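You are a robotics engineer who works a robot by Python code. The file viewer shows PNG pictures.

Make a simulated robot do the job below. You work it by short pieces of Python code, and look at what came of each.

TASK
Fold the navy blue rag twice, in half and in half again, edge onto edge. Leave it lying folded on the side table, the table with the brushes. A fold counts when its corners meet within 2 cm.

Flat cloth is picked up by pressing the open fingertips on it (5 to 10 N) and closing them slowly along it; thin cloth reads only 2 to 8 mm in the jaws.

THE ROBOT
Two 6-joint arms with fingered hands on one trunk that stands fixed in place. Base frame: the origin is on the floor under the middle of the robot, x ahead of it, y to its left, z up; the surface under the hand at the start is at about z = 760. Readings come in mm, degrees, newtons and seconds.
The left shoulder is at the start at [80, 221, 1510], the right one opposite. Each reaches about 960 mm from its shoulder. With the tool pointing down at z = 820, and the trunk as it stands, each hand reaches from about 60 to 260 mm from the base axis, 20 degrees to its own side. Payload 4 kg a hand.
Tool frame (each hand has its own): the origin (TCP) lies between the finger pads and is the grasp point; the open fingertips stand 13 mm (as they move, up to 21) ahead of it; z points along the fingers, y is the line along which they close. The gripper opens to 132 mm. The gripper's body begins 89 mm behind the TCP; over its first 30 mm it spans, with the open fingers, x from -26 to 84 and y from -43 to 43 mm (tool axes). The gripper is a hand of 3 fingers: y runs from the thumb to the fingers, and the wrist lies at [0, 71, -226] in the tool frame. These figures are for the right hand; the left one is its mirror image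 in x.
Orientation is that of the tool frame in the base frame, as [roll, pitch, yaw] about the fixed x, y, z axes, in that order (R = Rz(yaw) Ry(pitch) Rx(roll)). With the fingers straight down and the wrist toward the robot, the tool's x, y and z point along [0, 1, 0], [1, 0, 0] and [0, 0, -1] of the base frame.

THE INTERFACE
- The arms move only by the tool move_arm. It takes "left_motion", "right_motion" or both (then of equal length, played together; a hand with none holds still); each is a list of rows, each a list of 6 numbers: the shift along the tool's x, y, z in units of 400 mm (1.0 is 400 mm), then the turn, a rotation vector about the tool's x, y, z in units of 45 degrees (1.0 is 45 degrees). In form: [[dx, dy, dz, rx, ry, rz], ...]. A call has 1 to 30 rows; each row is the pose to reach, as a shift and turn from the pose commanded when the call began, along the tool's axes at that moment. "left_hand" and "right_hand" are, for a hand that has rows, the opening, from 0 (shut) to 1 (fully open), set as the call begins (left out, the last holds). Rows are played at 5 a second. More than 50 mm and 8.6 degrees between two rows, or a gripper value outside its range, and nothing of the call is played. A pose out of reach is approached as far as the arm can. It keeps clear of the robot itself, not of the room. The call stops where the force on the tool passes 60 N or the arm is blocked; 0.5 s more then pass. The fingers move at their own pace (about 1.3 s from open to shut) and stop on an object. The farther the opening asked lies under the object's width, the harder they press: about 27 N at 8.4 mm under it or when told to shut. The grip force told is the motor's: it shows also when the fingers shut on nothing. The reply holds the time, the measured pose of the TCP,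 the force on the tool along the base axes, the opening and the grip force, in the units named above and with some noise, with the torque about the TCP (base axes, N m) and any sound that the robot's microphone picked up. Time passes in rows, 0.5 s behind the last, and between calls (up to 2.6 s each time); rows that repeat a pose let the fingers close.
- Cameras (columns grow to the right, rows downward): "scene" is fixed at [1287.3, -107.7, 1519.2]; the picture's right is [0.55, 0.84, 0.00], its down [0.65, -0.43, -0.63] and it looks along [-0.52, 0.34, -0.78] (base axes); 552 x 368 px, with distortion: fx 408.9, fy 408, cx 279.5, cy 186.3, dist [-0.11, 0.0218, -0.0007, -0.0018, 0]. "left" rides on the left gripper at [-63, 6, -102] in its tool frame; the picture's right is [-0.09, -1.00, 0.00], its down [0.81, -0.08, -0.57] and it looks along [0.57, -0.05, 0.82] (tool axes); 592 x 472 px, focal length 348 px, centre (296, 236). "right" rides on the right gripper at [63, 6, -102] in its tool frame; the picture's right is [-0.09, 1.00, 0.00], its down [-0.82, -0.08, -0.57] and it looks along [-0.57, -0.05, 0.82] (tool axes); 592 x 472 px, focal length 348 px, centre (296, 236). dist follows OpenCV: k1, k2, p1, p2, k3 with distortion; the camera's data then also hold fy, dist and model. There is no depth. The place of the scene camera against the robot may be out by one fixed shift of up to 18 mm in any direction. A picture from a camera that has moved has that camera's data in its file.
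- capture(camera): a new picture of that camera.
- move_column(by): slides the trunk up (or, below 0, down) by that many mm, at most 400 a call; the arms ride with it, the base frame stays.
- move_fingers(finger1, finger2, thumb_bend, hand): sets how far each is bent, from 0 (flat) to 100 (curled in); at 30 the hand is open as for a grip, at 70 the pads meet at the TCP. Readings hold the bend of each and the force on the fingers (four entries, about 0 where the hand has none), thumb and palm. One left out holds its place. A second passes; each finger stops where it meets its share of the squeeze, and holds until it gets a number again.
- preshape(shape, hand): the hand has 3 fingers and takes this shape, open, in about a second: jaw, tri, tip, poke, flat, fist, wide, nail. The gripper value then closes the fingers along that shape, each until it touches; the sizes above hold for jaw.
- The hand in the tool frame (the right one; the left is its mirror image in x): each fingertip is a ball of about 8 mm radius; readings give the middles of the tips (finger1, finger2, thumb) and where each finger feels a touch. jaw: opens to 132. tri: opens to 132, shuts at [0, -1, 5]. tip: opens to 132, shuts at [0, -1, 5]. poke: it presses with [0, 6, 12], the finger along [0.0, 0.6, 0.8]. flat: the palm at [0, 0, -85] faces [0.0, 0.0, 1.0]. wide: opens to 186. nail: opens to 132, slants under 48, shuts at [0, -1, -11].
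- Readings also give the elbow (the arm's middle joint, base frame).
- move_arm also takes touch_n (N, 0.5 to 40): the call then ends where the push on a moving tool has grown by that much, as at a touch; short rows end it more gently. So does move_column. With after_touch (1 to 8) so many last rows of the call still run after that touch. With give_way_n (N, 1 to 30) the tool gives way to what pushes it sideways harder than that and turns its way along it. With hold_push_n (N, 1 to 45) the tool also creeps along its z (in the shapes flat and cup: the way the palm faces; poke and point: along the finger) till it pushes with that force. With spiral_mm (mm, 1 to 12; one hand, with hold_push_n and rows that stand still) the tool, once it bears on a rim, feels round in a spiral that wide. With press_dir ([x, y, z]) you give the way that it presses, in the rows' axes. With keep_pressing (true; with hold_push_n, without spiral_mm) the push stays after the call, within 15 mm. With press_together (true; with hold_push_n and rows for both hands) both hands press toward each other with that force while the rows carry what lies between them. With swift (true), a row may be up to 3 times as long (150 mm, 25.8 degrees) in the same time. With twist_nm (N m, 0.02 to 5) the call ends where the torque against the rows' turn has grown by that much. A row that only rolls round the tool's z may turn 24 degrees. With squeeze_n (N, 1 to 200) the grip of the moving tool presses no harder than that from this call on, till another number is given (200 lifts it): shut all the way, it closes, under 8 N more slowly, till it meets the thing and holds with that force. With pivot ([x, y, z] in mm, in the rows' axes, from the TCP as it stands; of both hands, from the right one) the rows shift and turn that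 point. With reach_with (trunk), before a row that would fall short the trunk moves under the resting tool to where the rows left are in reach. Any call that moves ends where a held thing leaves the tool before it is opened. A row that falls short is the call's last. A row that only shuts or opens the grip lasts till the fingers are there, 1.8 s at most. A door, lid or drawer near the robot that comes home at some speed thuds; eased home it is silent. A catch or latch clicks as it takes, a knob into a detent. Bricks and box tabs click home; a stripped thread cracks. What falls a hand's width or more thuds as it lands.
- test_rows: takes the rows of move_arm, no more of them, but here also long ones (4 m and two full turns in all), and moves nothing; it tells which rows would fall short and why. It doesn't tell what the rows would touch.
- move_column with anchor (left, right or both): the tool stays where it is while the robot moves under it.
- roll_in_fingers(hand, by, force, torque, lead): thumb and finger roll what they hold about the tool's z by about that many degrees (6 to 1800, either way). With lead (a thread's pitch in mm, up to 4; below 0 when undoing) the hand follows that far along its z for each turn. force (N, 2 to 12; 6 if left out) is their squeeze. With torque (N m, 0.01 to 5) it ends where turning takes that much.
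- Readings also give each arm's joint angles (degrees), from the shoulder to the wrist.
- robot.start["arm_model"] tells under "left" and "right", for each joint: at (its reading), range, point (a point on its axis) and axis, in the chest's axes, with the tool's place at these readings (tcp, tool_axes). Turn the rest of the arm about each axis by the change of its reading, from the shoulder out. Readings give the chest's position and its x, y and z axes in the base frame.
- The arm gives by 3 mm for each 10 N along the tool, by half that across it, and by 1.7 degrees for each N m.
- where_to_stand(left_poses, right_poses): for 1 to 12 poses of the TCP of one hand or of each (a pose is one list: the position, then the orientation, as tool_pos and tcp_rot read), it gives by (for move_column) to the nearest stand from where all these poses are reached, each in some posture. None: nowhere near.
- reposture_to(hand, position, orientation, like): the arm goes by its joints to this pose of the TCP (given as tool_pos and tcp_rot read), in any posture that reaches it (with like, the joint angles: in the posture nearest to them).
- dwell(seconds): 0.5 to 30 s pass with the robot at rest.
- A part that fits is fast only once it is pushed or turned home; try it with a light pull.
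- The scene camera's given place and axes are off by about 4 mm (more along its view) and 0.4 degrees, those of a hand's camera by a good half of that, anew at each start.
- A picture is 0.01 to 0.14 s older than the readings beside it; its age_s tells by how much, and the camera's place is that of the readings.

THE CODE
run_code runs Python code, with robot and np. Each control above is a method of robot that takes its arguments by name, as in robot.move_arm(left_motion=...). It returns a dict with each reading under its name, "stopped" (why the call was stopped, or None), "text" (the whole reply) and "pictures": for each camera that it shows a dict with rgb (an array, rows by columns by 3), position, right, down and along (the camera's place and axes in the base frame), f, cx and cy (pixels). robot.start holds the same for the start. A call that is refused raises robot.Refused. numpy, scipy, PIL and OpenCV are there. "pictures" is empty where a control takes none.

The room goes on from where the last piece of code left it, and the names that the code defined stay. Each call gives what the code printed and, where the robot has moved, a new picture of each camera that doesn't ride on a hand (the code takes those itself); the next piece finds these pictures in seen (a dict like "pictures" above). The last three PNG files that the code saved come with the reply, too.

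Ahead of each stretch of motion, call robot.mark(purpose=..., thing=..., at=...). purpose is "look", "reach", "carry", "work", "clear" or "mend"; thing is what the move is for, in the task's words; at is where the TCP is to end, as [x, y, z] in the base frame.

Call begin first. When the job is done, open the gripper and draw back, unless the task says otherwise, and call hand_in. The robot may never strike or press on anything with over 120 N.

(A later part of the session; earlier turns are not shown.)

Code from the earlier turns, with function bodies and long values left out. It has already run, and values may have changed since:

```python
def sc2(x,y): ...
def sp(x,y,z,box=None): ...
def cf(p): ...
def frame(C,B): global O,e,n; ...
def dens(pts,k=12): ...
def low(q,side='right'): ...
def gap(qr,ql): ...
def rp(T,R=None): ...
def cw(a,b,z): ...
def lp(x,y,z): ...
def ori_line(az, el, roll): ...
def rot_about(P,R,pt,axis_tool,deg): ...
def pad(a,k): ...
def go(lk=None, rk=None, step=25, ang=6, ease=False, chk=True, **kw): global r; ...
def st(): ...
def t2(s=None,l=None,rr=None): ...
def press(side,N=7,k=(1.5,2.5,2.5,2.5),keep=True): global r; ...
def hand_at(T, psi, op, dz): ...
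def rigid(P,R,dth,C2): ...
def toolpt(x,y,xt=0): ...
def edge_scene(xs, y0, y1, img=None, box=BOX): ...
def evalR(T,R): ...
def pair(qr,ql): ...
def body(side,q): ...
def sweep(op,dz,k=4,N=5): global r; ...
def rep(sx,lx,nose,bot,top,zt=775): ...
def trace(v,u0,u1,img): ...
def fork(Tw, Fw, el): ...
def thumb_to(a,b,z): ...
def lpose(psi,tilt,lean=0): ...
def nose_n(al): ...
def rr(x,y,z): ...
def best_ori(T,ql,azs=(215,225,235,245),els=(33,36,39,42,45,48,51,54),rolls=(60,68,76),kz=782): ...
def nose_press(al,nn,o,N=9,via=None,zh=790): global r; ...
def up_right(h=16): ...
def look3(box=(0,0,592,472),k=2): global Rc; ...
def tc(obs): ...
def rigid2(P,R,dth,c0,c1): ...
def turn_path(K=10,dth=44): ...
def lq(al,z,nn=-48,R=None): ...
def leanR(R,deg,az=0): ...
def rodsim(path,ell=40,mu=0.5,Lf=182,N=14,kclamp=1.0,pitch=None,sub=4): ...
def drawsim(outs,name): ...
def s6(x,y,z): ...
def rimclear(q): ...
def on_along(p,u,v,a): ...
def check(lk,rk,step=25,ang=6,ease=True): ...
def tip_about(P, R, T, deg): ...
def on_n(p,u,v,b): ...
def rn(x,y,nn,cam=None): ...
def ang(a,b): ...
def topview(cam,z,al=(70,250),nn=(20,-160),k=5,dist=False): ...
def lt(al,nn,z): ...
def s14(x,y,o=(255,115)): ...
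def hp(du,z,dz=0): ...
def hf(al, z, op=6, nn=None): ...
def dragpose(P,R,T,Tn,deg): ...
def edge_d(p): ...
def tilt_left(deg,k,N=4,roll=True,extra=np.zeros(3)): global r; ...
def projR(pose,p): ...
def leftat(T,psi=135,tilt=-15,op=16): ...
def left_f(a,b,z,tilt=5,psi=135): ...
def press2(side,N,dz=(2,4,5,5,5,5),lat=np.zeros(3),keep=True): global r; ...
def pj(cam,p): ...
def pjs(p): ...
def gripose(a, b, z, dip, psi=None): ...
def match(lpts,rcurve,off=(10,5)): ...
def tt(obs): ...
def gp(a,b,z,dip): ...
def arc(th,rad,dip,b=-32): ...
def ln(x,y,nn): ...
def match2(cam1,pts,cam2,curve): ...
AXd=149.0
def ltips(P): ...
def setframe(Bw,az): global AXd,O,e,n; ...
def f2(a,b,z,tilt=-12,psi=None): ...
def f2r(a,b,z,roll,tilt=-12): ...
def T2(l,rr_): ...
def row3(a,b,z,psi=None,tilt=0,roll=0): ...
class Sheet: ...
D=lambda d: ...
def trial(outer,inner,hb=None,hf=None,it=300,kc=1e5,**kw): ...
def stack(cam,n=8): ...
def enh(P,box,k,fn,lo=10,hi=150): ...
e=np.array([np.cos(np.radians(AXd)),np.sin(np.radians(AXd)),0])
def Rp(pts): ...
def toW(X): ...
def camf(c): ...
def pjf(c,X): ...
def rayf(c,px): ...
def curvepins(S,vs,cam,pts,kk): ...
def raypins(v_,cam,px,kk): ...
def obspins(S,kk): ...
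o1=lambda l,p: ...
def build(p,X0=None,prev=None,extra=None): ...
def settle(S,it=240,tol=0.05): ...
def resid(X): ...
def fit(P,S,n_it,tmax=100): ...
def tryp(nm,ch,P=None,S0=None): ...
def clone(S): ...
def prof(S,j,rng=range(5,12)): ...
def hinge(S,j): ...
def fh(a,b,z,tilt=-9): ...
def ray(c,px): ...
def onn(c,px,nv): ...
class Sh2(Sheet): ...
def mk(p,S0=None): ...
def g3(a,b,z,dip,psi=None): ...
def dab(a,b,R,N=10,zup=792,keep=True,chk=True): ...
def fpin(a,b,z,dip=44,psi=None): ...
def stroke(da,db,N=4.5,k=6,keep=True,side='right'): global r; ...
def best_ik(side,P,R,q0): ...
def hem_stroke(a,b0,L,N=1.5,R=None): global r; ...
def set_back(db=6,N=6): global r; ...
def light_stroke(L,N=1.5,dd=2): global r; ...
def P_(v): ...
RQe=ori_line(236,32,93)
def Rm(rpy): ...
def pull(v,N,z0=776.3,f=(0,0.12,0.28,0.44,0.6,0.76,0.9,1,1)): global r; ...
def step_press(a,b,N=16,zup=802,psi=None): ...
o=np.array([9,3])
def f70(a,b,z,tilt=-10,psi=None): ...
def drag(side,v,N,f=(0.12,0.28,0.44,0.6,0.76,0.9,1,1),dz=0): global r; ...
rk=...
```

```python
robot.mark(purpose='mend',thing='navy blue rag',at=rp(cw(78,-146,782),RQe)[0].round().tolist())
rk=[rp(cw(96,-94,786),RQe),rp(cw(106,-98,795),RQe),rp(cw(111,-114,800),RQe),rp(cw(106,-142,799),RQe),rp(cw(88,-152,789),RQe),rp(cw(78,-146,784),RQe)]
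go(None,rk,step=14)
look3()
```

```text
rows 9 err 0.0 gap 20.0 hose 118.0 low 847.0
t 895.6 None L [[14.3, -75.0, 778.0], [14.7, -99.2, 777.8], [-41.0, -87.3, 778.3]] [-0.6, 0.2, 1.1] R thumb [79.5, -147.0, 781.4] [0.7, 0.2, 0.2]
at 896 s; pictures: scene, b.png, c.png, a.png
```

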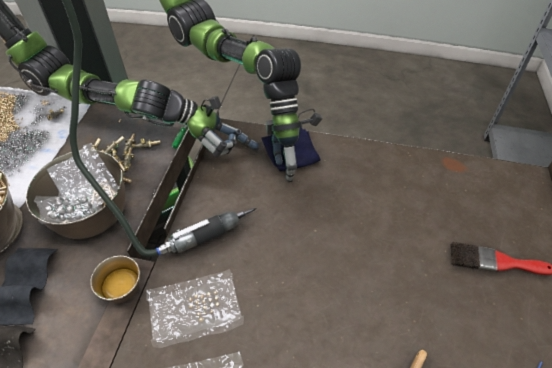

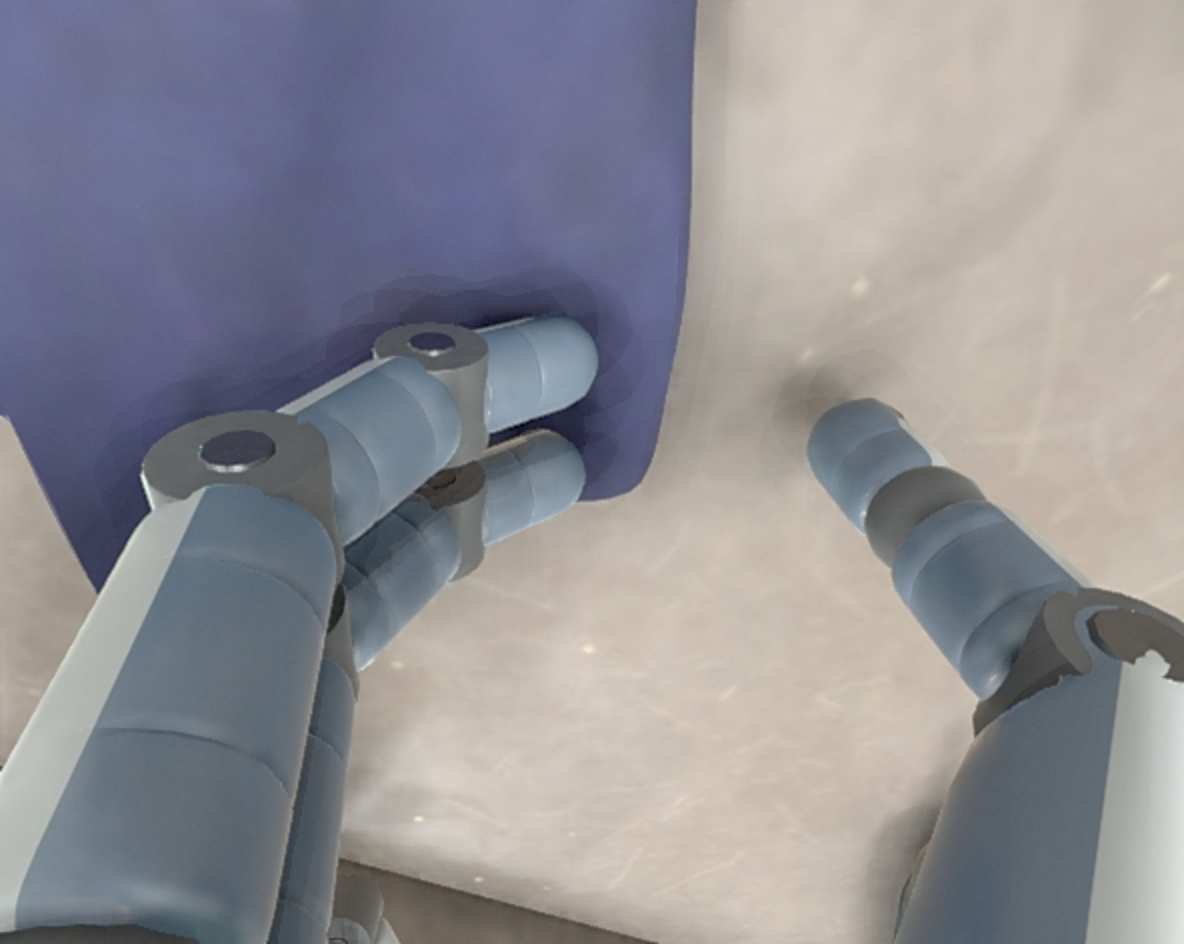

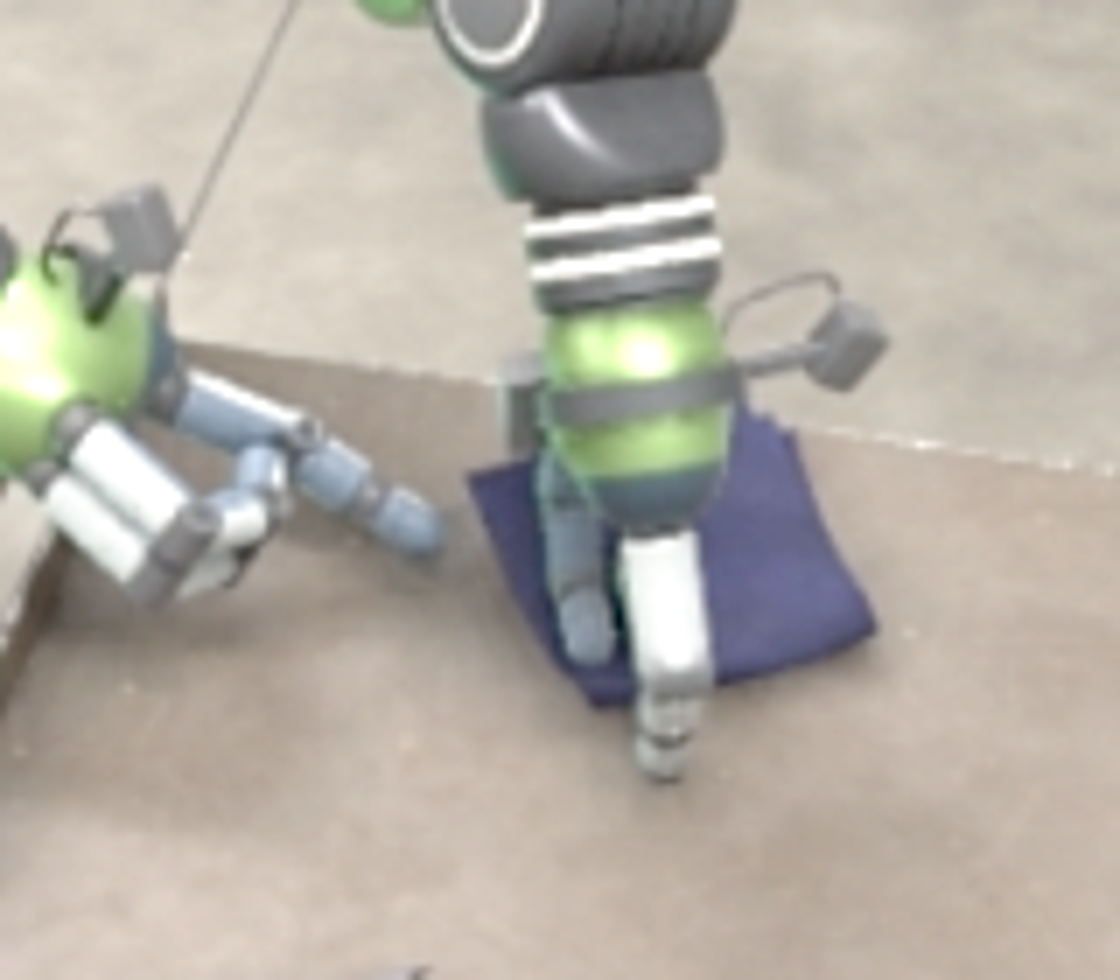

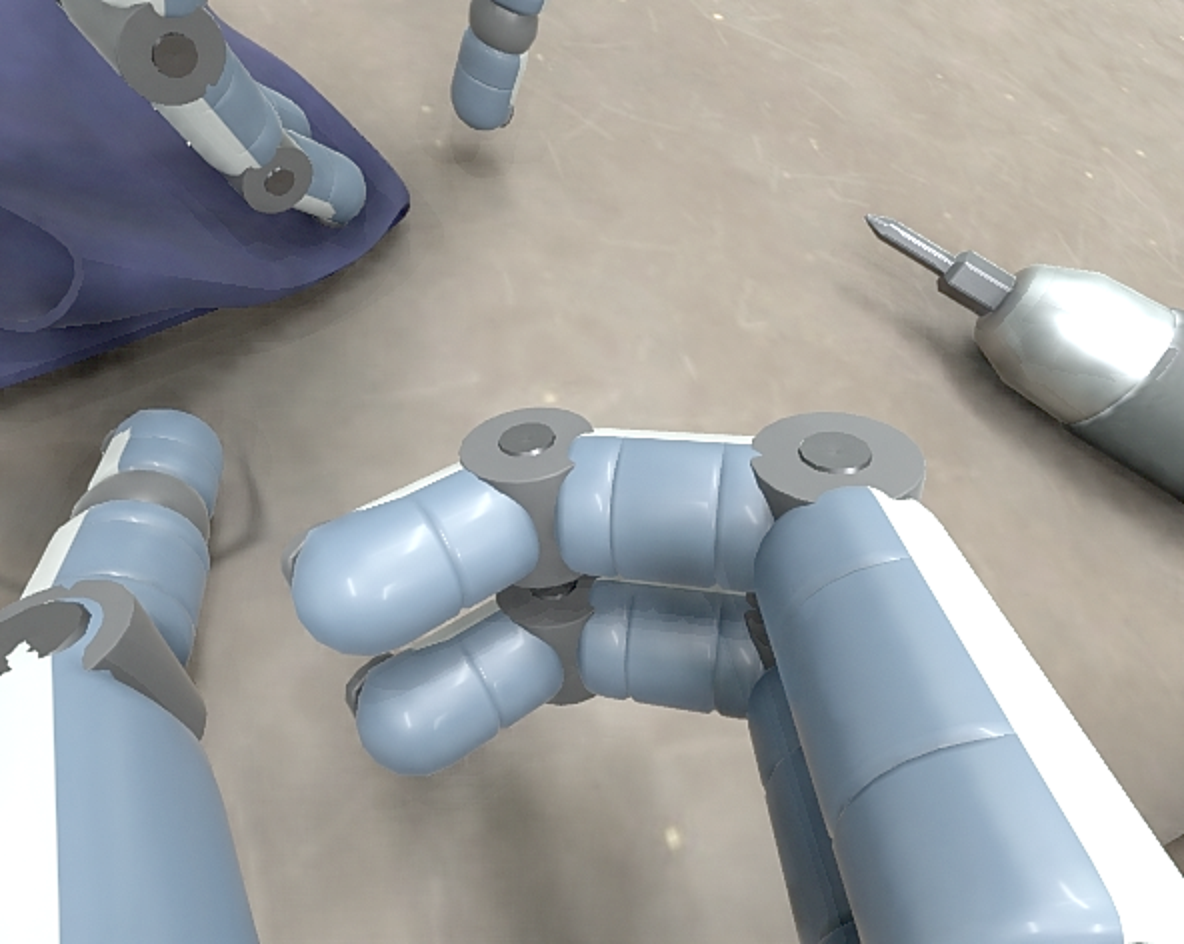

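```python
robot.mark(purpose='reach',thing='navy blue rag',at=rp(cw(76,-93,773),RQe)[0].round().tolist())
rk=[rp(cw(72,-138,779),RQe),rp(cw(72,-125,779),RQe),rp(cw(73,-116,786),RQe),rp(cw(75,-106,791),RQe),rp(cw(77,-93,790),RQe)]
go(None,rk,step=9,chk=False)
look3()
```

```text
t 898.3 None L [[14.2, -75.0, 778.0], [14.6, -99.2, 777.8], [-41.1, -87.3, 778.3]] [-0.1, 0.4, 2.1] R thumb [76.5, -95.1, 790.6] [-0.1, -0.6, -0.9]
at 898 s; pictures: scene, b.png, c.png, a.png
```

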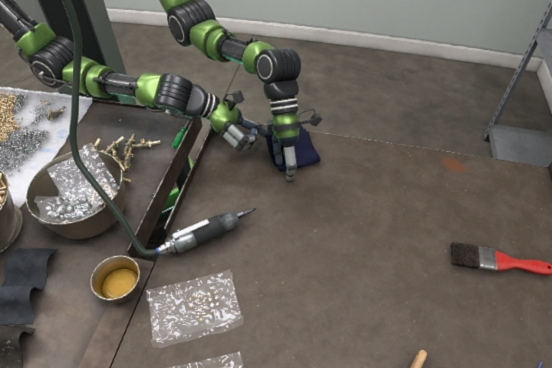

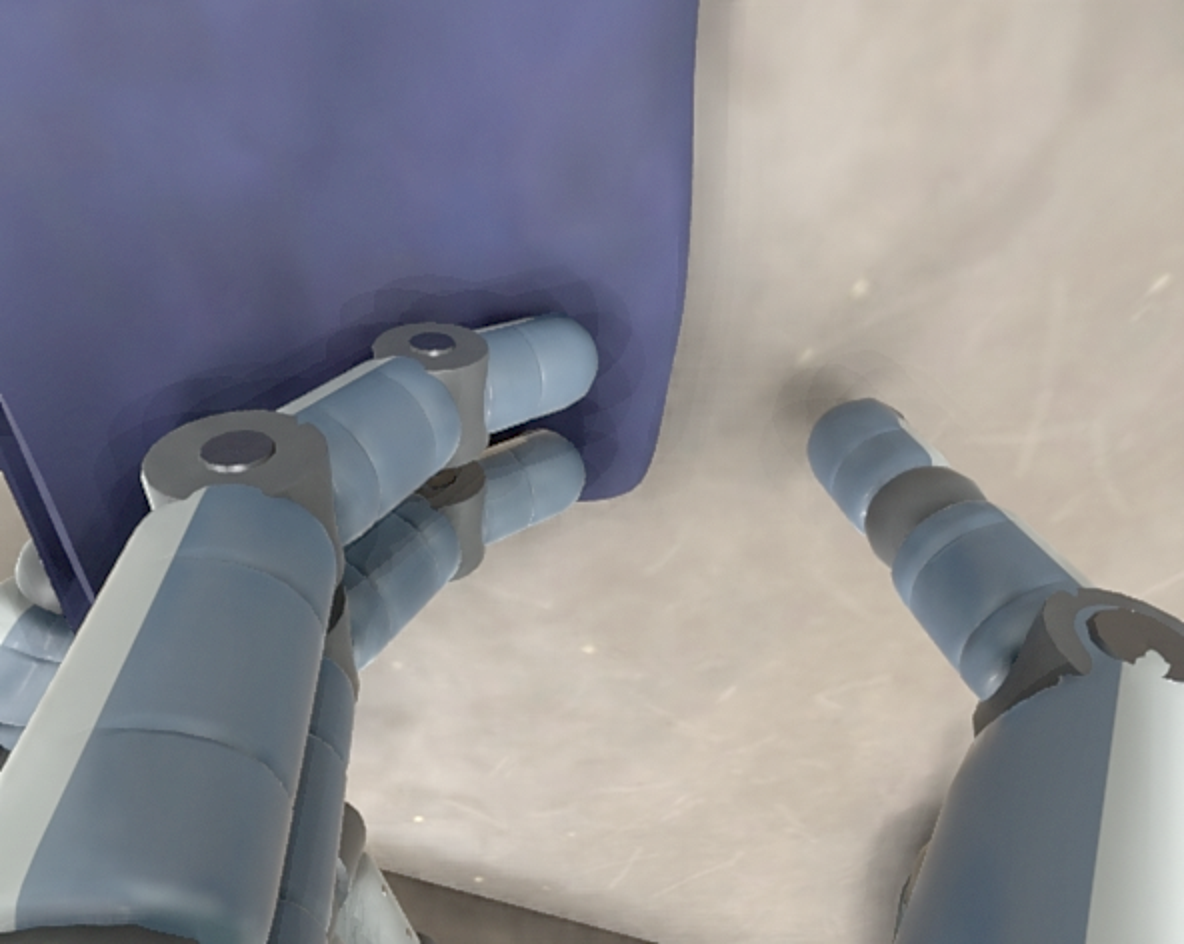

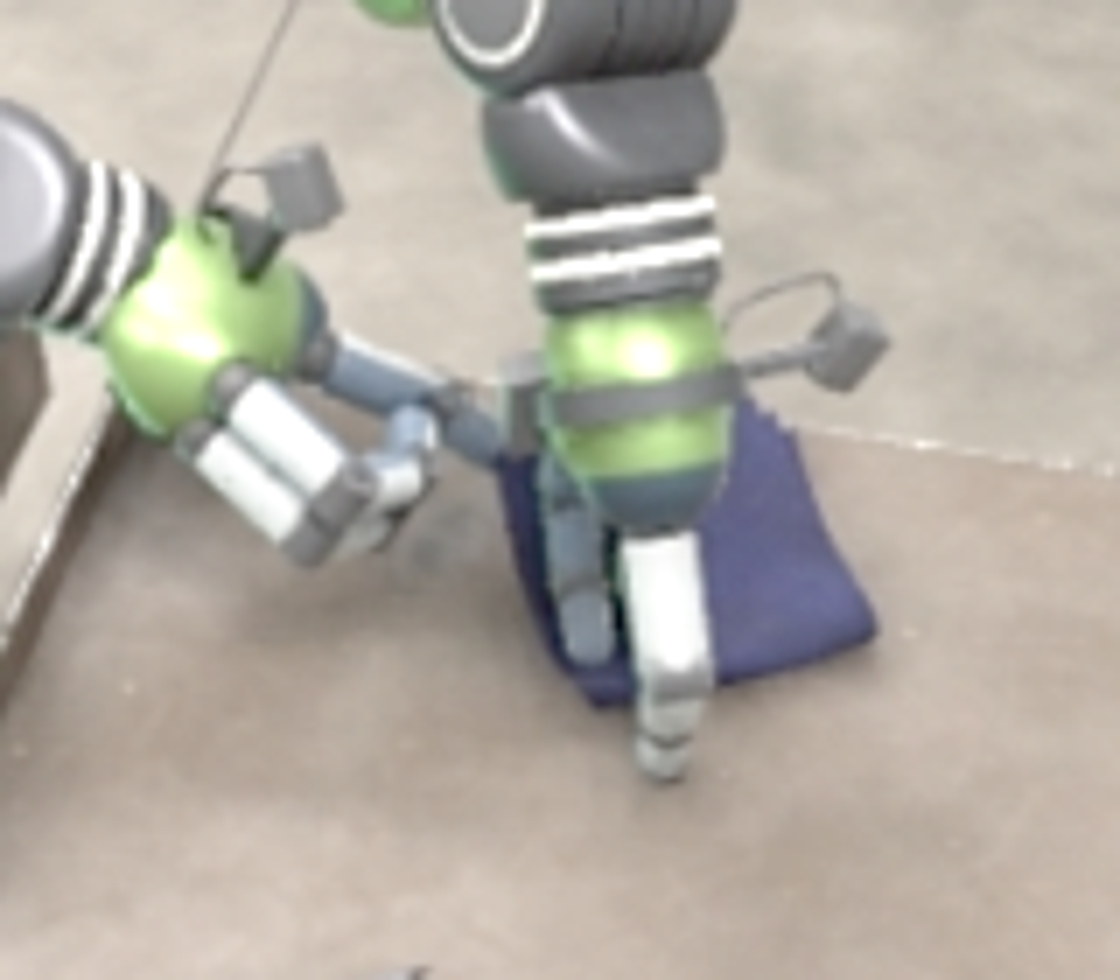

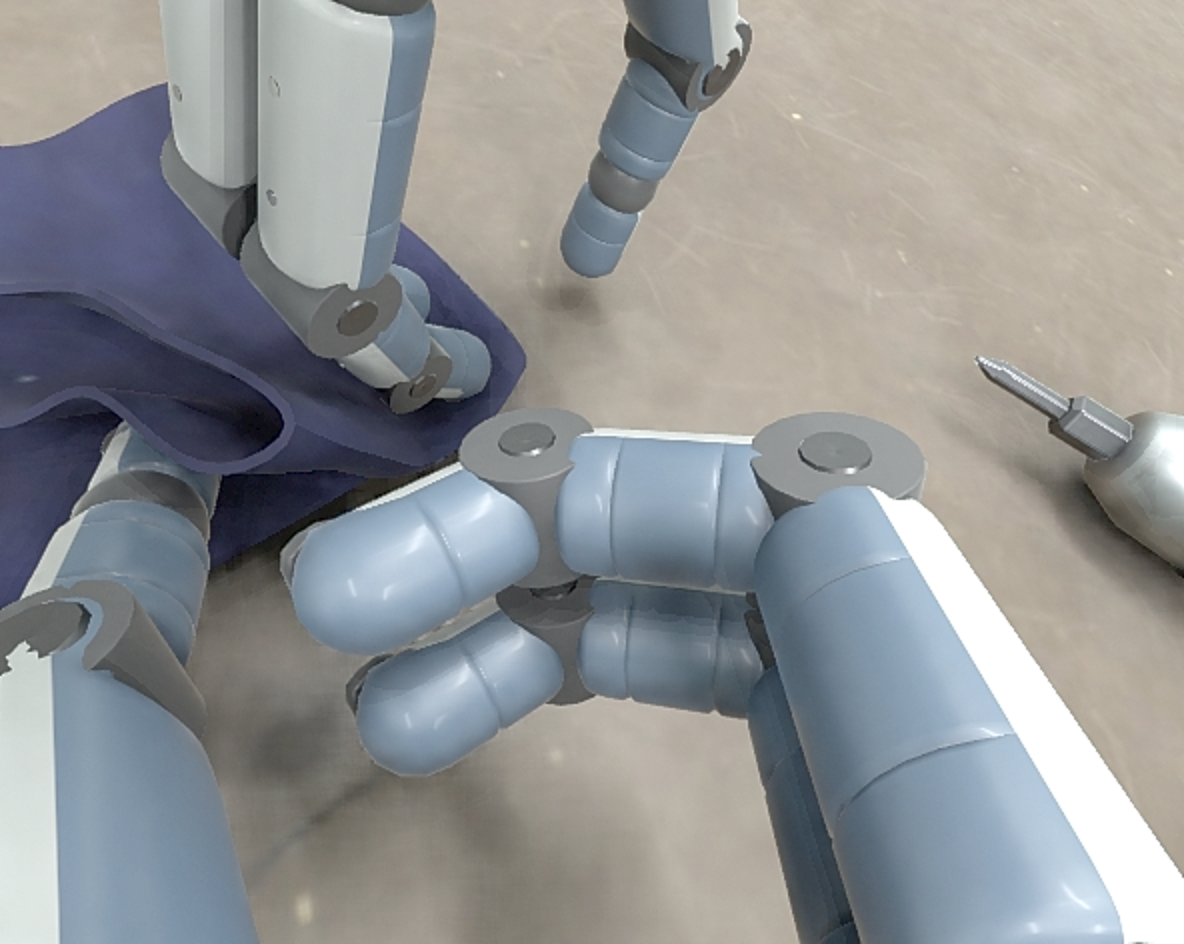

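```python
robot.mark(purpose='work',thing='navy blue rag',at=rp(cw(84,-94,773),RQe)[0].round().tolist())
go(None,[rp(cw(84,-94,785),RQe)],step=6,chk=False)
press2('right',4,dz=(5,9,11,11))
robot.mark(purpose='work',thing='navy blue rag',at=f70(30,-87,778,0)[0].round().tolist())
drag('left',14*e,1.2,dz=0)
look3()
```

```text
t 899.1 None L [[14.2, -75.0, 778.0], [14.6, -99.2, 777.8], [-41.1, -87.3, 778.3]] [0.0, 0.2, 1.0] R thumb [82.5, -93.0, 785.1] [-0.3, -0.3, 1.1]
t 900.1 None L [[14.5, -75.2, 778.2], [15.0, -99.4, 778.0], [-40.7, -87.5, 778.5]] [-0.3, -0.7, 0.7] R thumb [83.3, -92.5, 771.9] [-0.2, 0.2, 6.0]
t 901.9 None L [[28.0, -75.9, 779.0], [28.4, -100.1, 778.8], [-27.3, -88.2, 779.3]] [0.3, -0.5, 1.7] R thumb [83.0, -92.6, 772.0] [0.9, 0.5, 5.4]
at 902 s; pictures: scene, b.png, c.png, a.png
```

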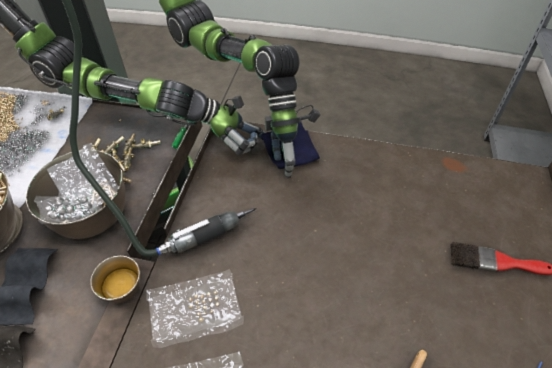

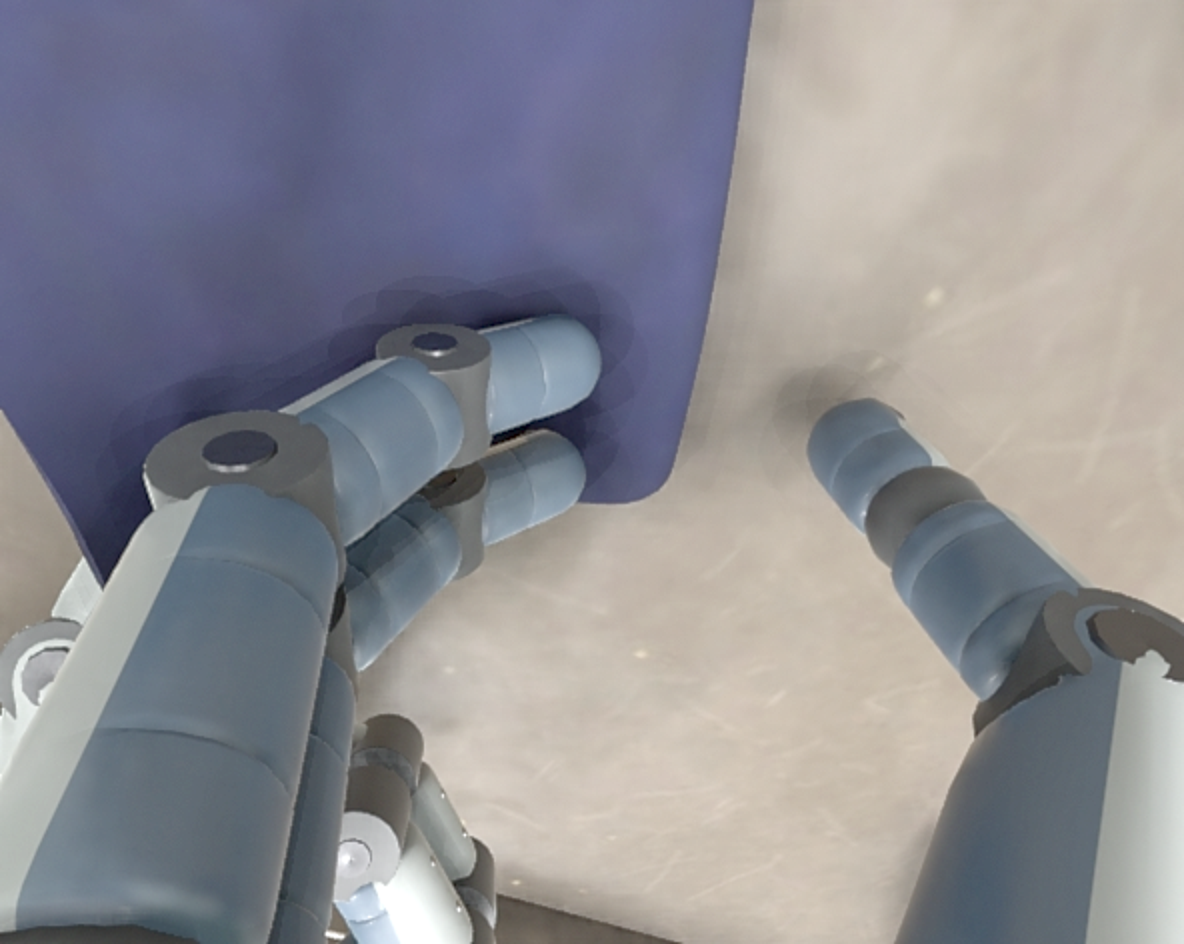

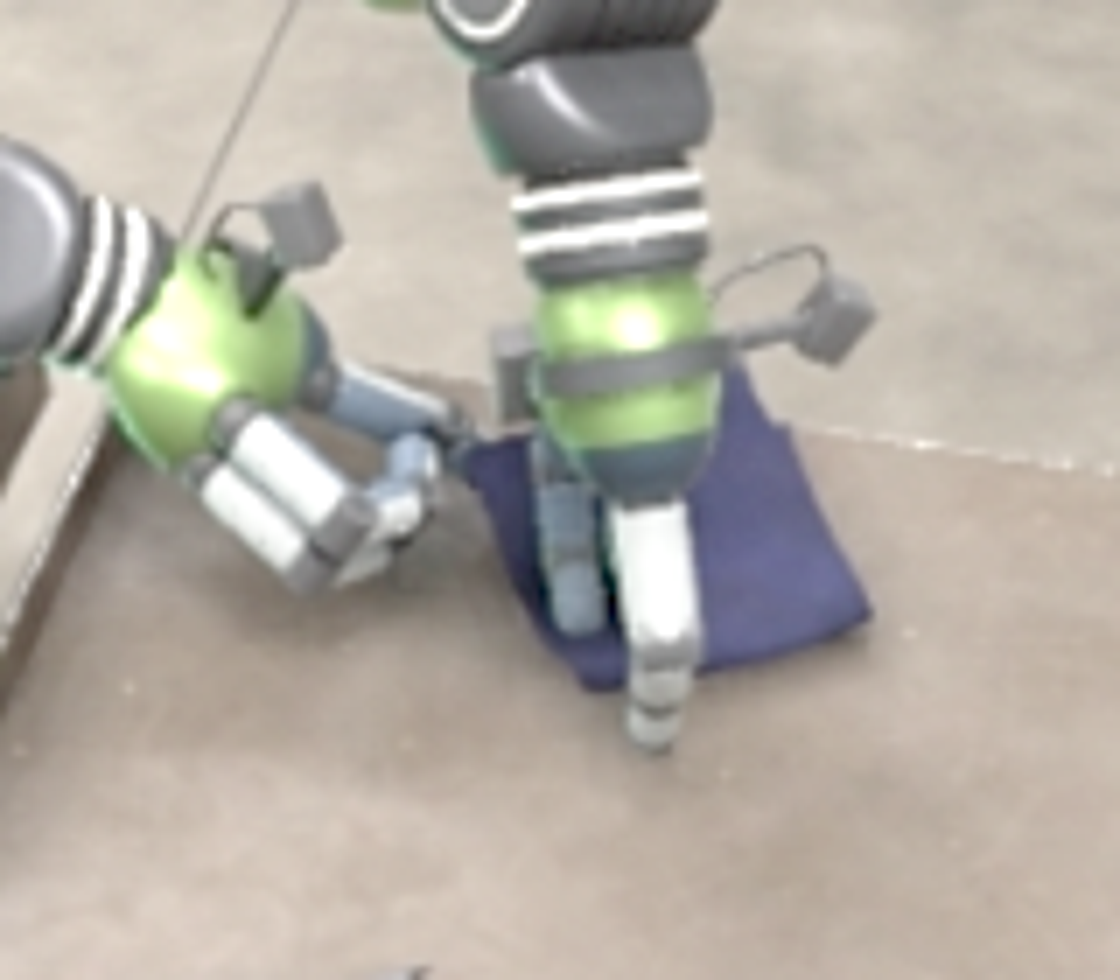

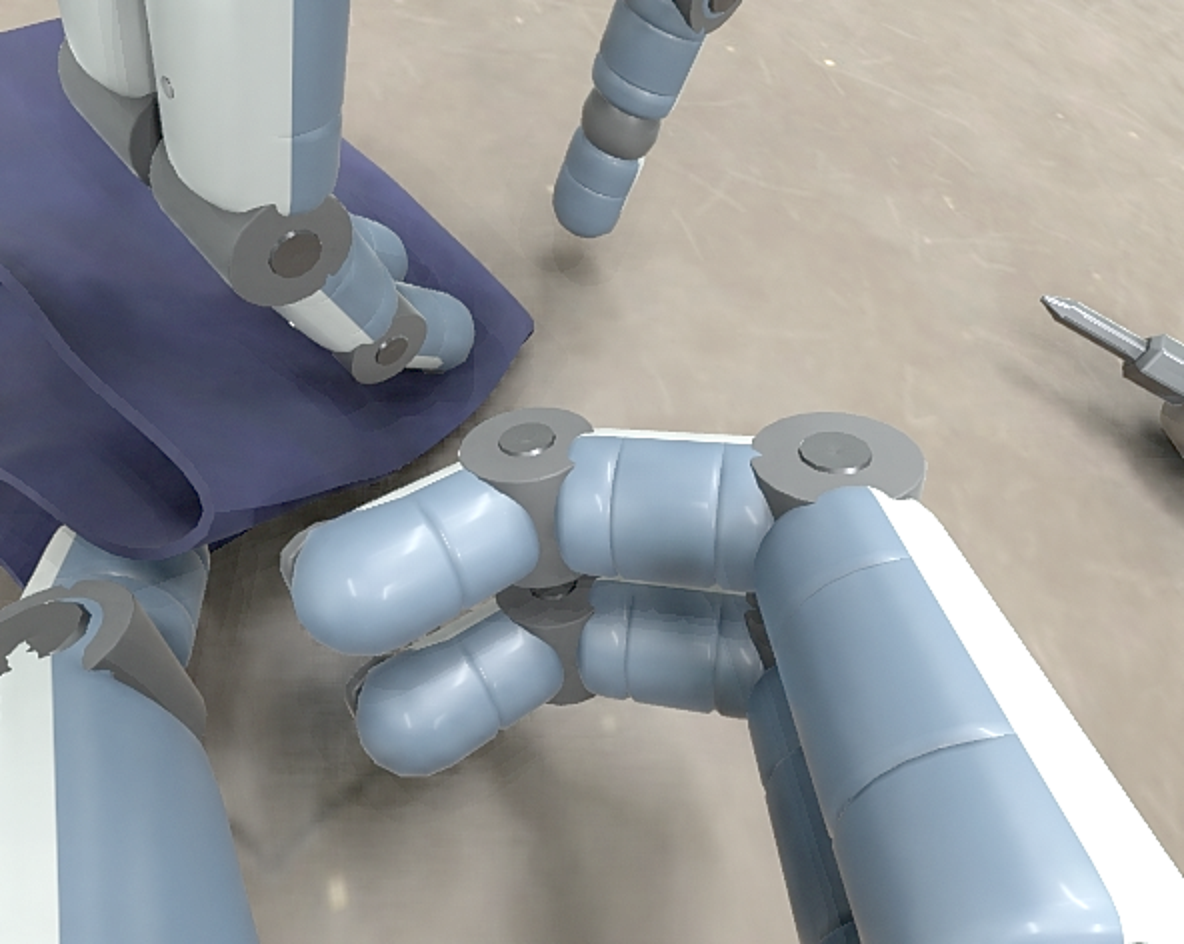

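```python
print('NR',t2(s=(464,458),rr=(195+9,540+3)))
print('J',t2(s=(588,688),rr=(534+9,328+3)))
print('nose free',cf(sp(872,615,768)),'B',cf(sp(790,428,766)),'C',[cf(sp(738,362,z)).tolist() for z in (795,805,815)])
print('nose',lp(752,2,770),lp(712,270,770),lp(672,470,770))
S=stack('scene',8); enh(S,(255,115,335,180),12,'c.png',10,140)
```

```text
NR ([90.1, -125.9, 803.3], 1.3)
J ([3.1, -102.8, 766.5], 0.9)
nose free [ 13.2   5.  768. ] B [115.6   3.8 766. ] C [[125.2, -15.2, 795.0], [114.5, -18.6, 805.0], [103.9, -22.0, 815.0]]
nose [  5.5 -26.  770. ] [  3.7 -63.4 770. ] [   3.8 -104.6  770. ]
at 902 s; pictures: c.png
```

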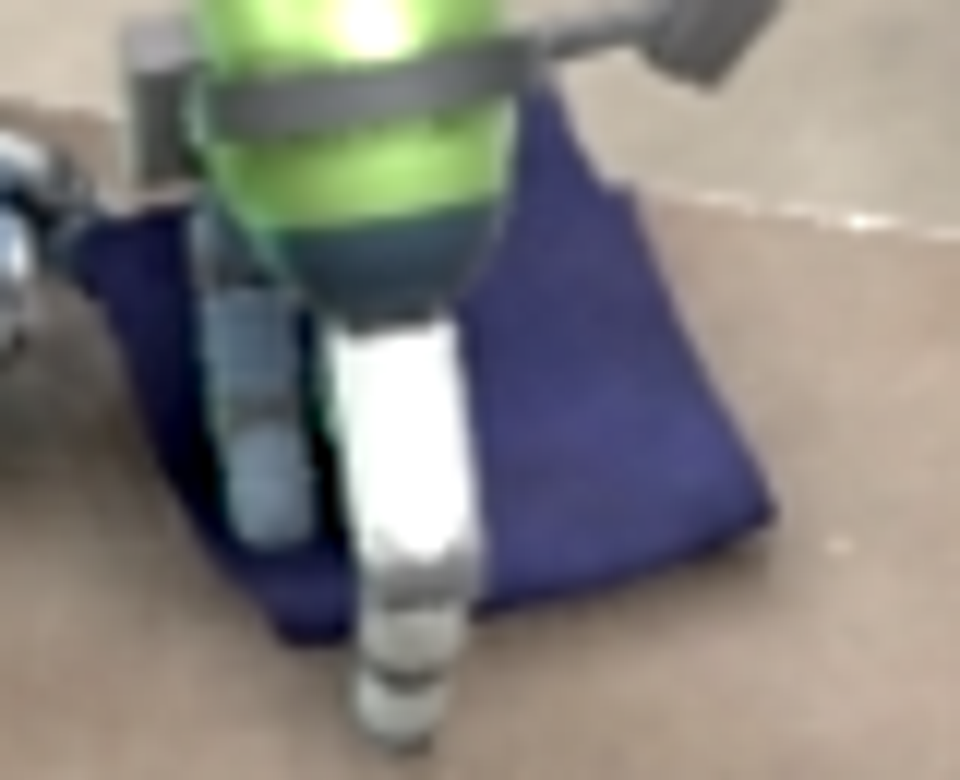

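```python
robot.mark(purpose='work',thing='navy blue rag',at=f70(15,-19,774,-4,AXd+9)[0].round().tolist())
lk=[f70(28,-88,796,0),f70(26,-84,812,-2),f70(20,-55,818,-4,AXd+5),f70(16,-22,808,-4,AXd+9),f70(16,-20,798,-4,AXd+9)]
go(lk,None,step=15,chk=False)
look3()
```

```text
t 904.0 None L [[19.0, -7.6, 797.9], [14.9, -31.4, 796.8], [-38.5, -11.2, 802.6]] [0.0, 0.3, -0.4] R thumb [82.9, -92.6, 772.0] [0.1, 0.6, 3.6]
at 904 s; pictures: scene, b.png, c.png, a.png
```

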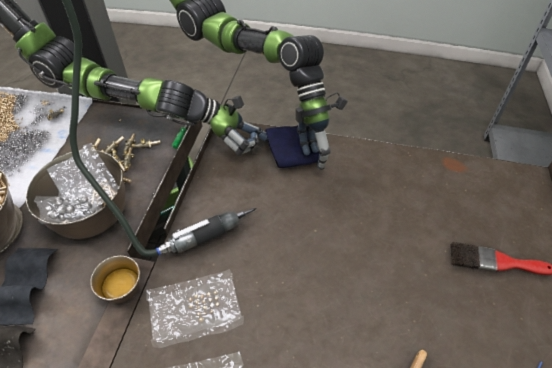

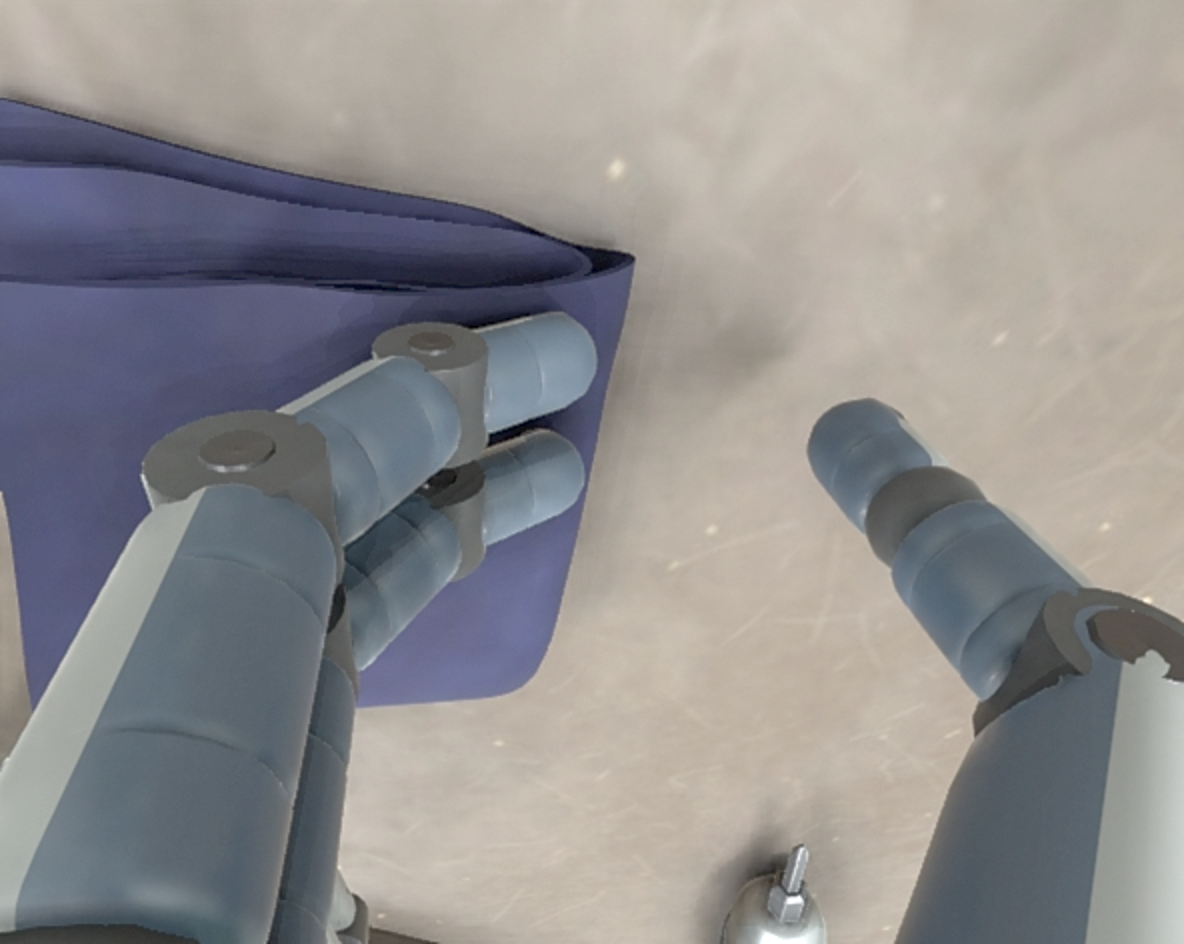

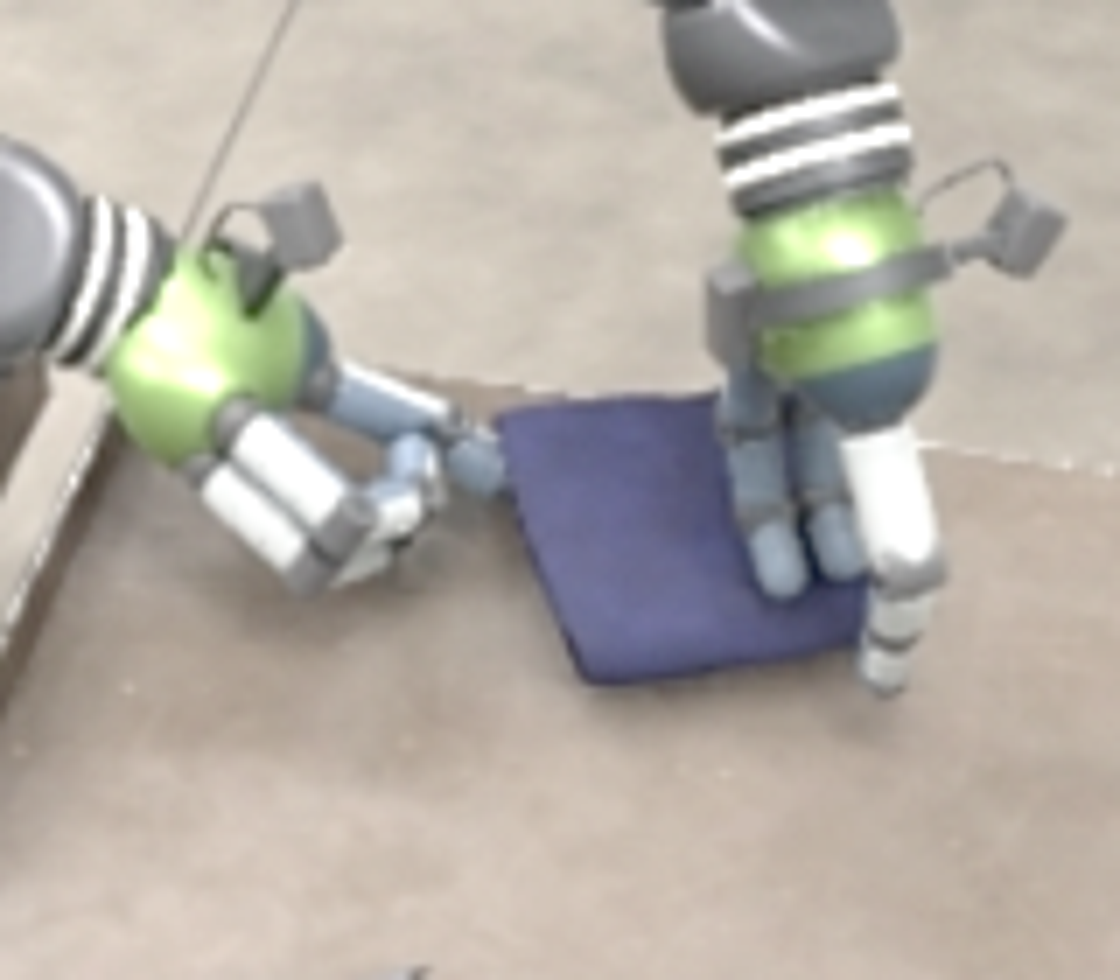

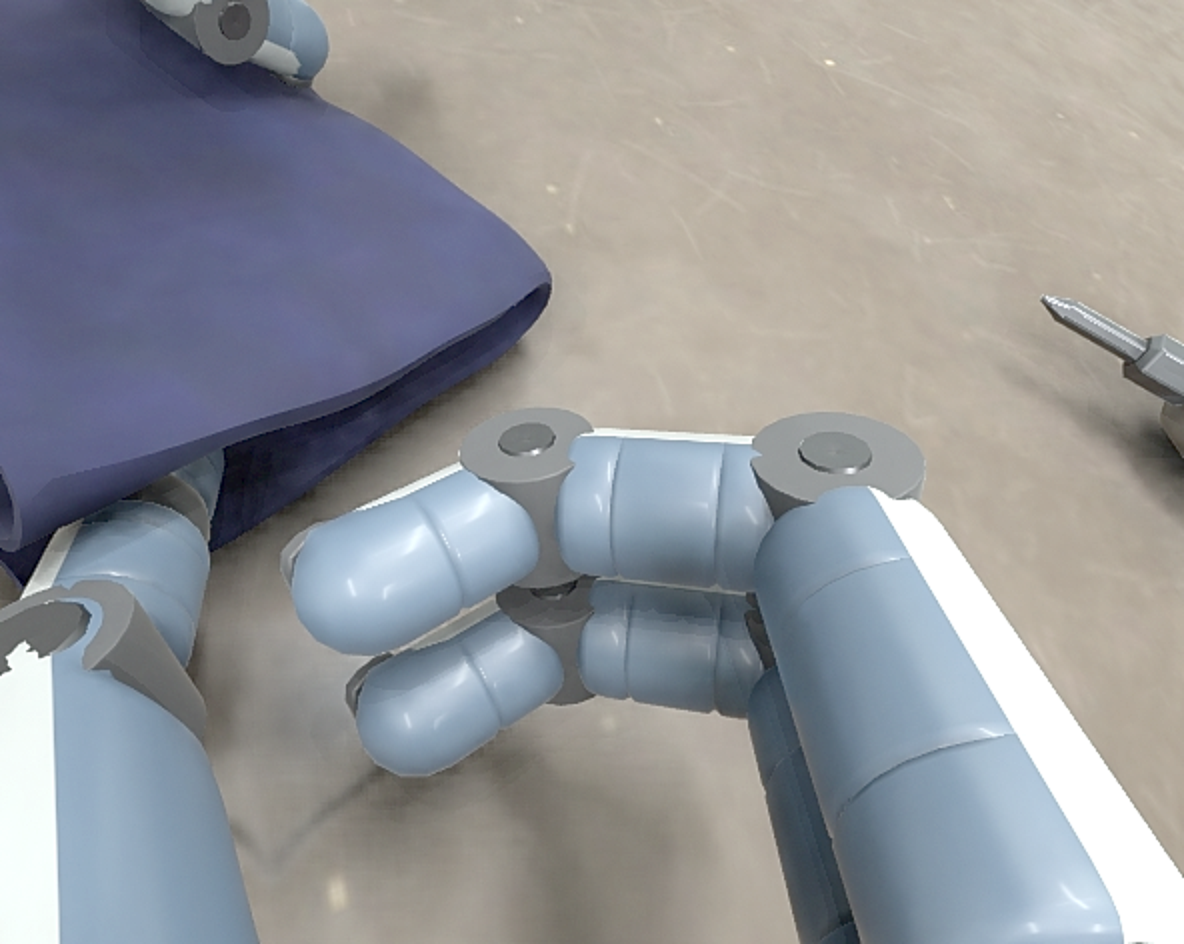

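```python
print('nose free',lp(634,258,765),lp(634,258,770),'inner',lp(591,263,770))
print('J',T2((535,675),(551,285)),t2(s=(590,682),rr=(551+9,285+3)))
print('NR',t2(s=(497,415),rr=(12+9,545+3)))
print('B edge',lp(0,100,763),lp(250,165,763),lp(490,212,763))
print('C edge',[lp(*p,z).tolist() for p,z in (((0,281),800),((250,283),792),((450,290),785))])
match([(500,694),(430,702),(365,707)],[(12,545),(100,490),(220,442),(330,400),(420,360),(500,318),(551,280)],off=o)
```

```text
nose free [  2.2   0.3 765. ] [  3.2   1.8 770. ] inner [ 11.2  -1.  770. ]
J ([2.3, -105.7, 783.6], [1.2, 1.2]) ([-2.0, -102.1, 776.2], 0.5)
NR ([106.9, -111.8, 804.0], 0.9)
B edge [115.5   2.  763. ] [ 75.5   0.7 763. ] [ 31.7   2.2 763. ]
C edge [[98.3, -12.9, 800.0], [66.9, -9.3, 792.0], [36.3, -6.4, 785.0]]
(500, 694) [  10.  -108.2  789.5] 1.7
(430, 702) [  27.1 -111.3  791.5] 0.3
(365, 707) [  42.4 -112.1  794. ] 1.1
at 904 s; pictures: none, as the robot has not moved
```

```python
robot.mark(purpose='work',thing='navy blue rag',at=f70(27,-27,778,-2)[0].round().tolist())
go([f70(22,-24,803,-3,AXd+4),f70(27,-27,797,-2),f70(27,-27,782,-2)],None,step=9,chk=False)
press2('left',1.5,dz=(2,3,3))
look3()
```

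```text
t 905.3 None L [[26.3, -15.2, 781.0], [26.0, -39.4, 780.0], [-30.0, -27.7, 783.7]] [0.4, 0.1, -0.9] R thumb [82.9, -92.6, 772.0] [0.0, 0.1, 4.4]
t 906.2 None L [[25.7, -13.7, 779.3], [25.3, -37.9, 778.3], [-30.7, -26.2, 782.0]] [0.0, -0.2, 0.9] R thumb [82.9, -92.7, 772.0] [1.1, 0.4, 4.3]
at 906 s; pictures: scene, b.png, c.png, a.png
```

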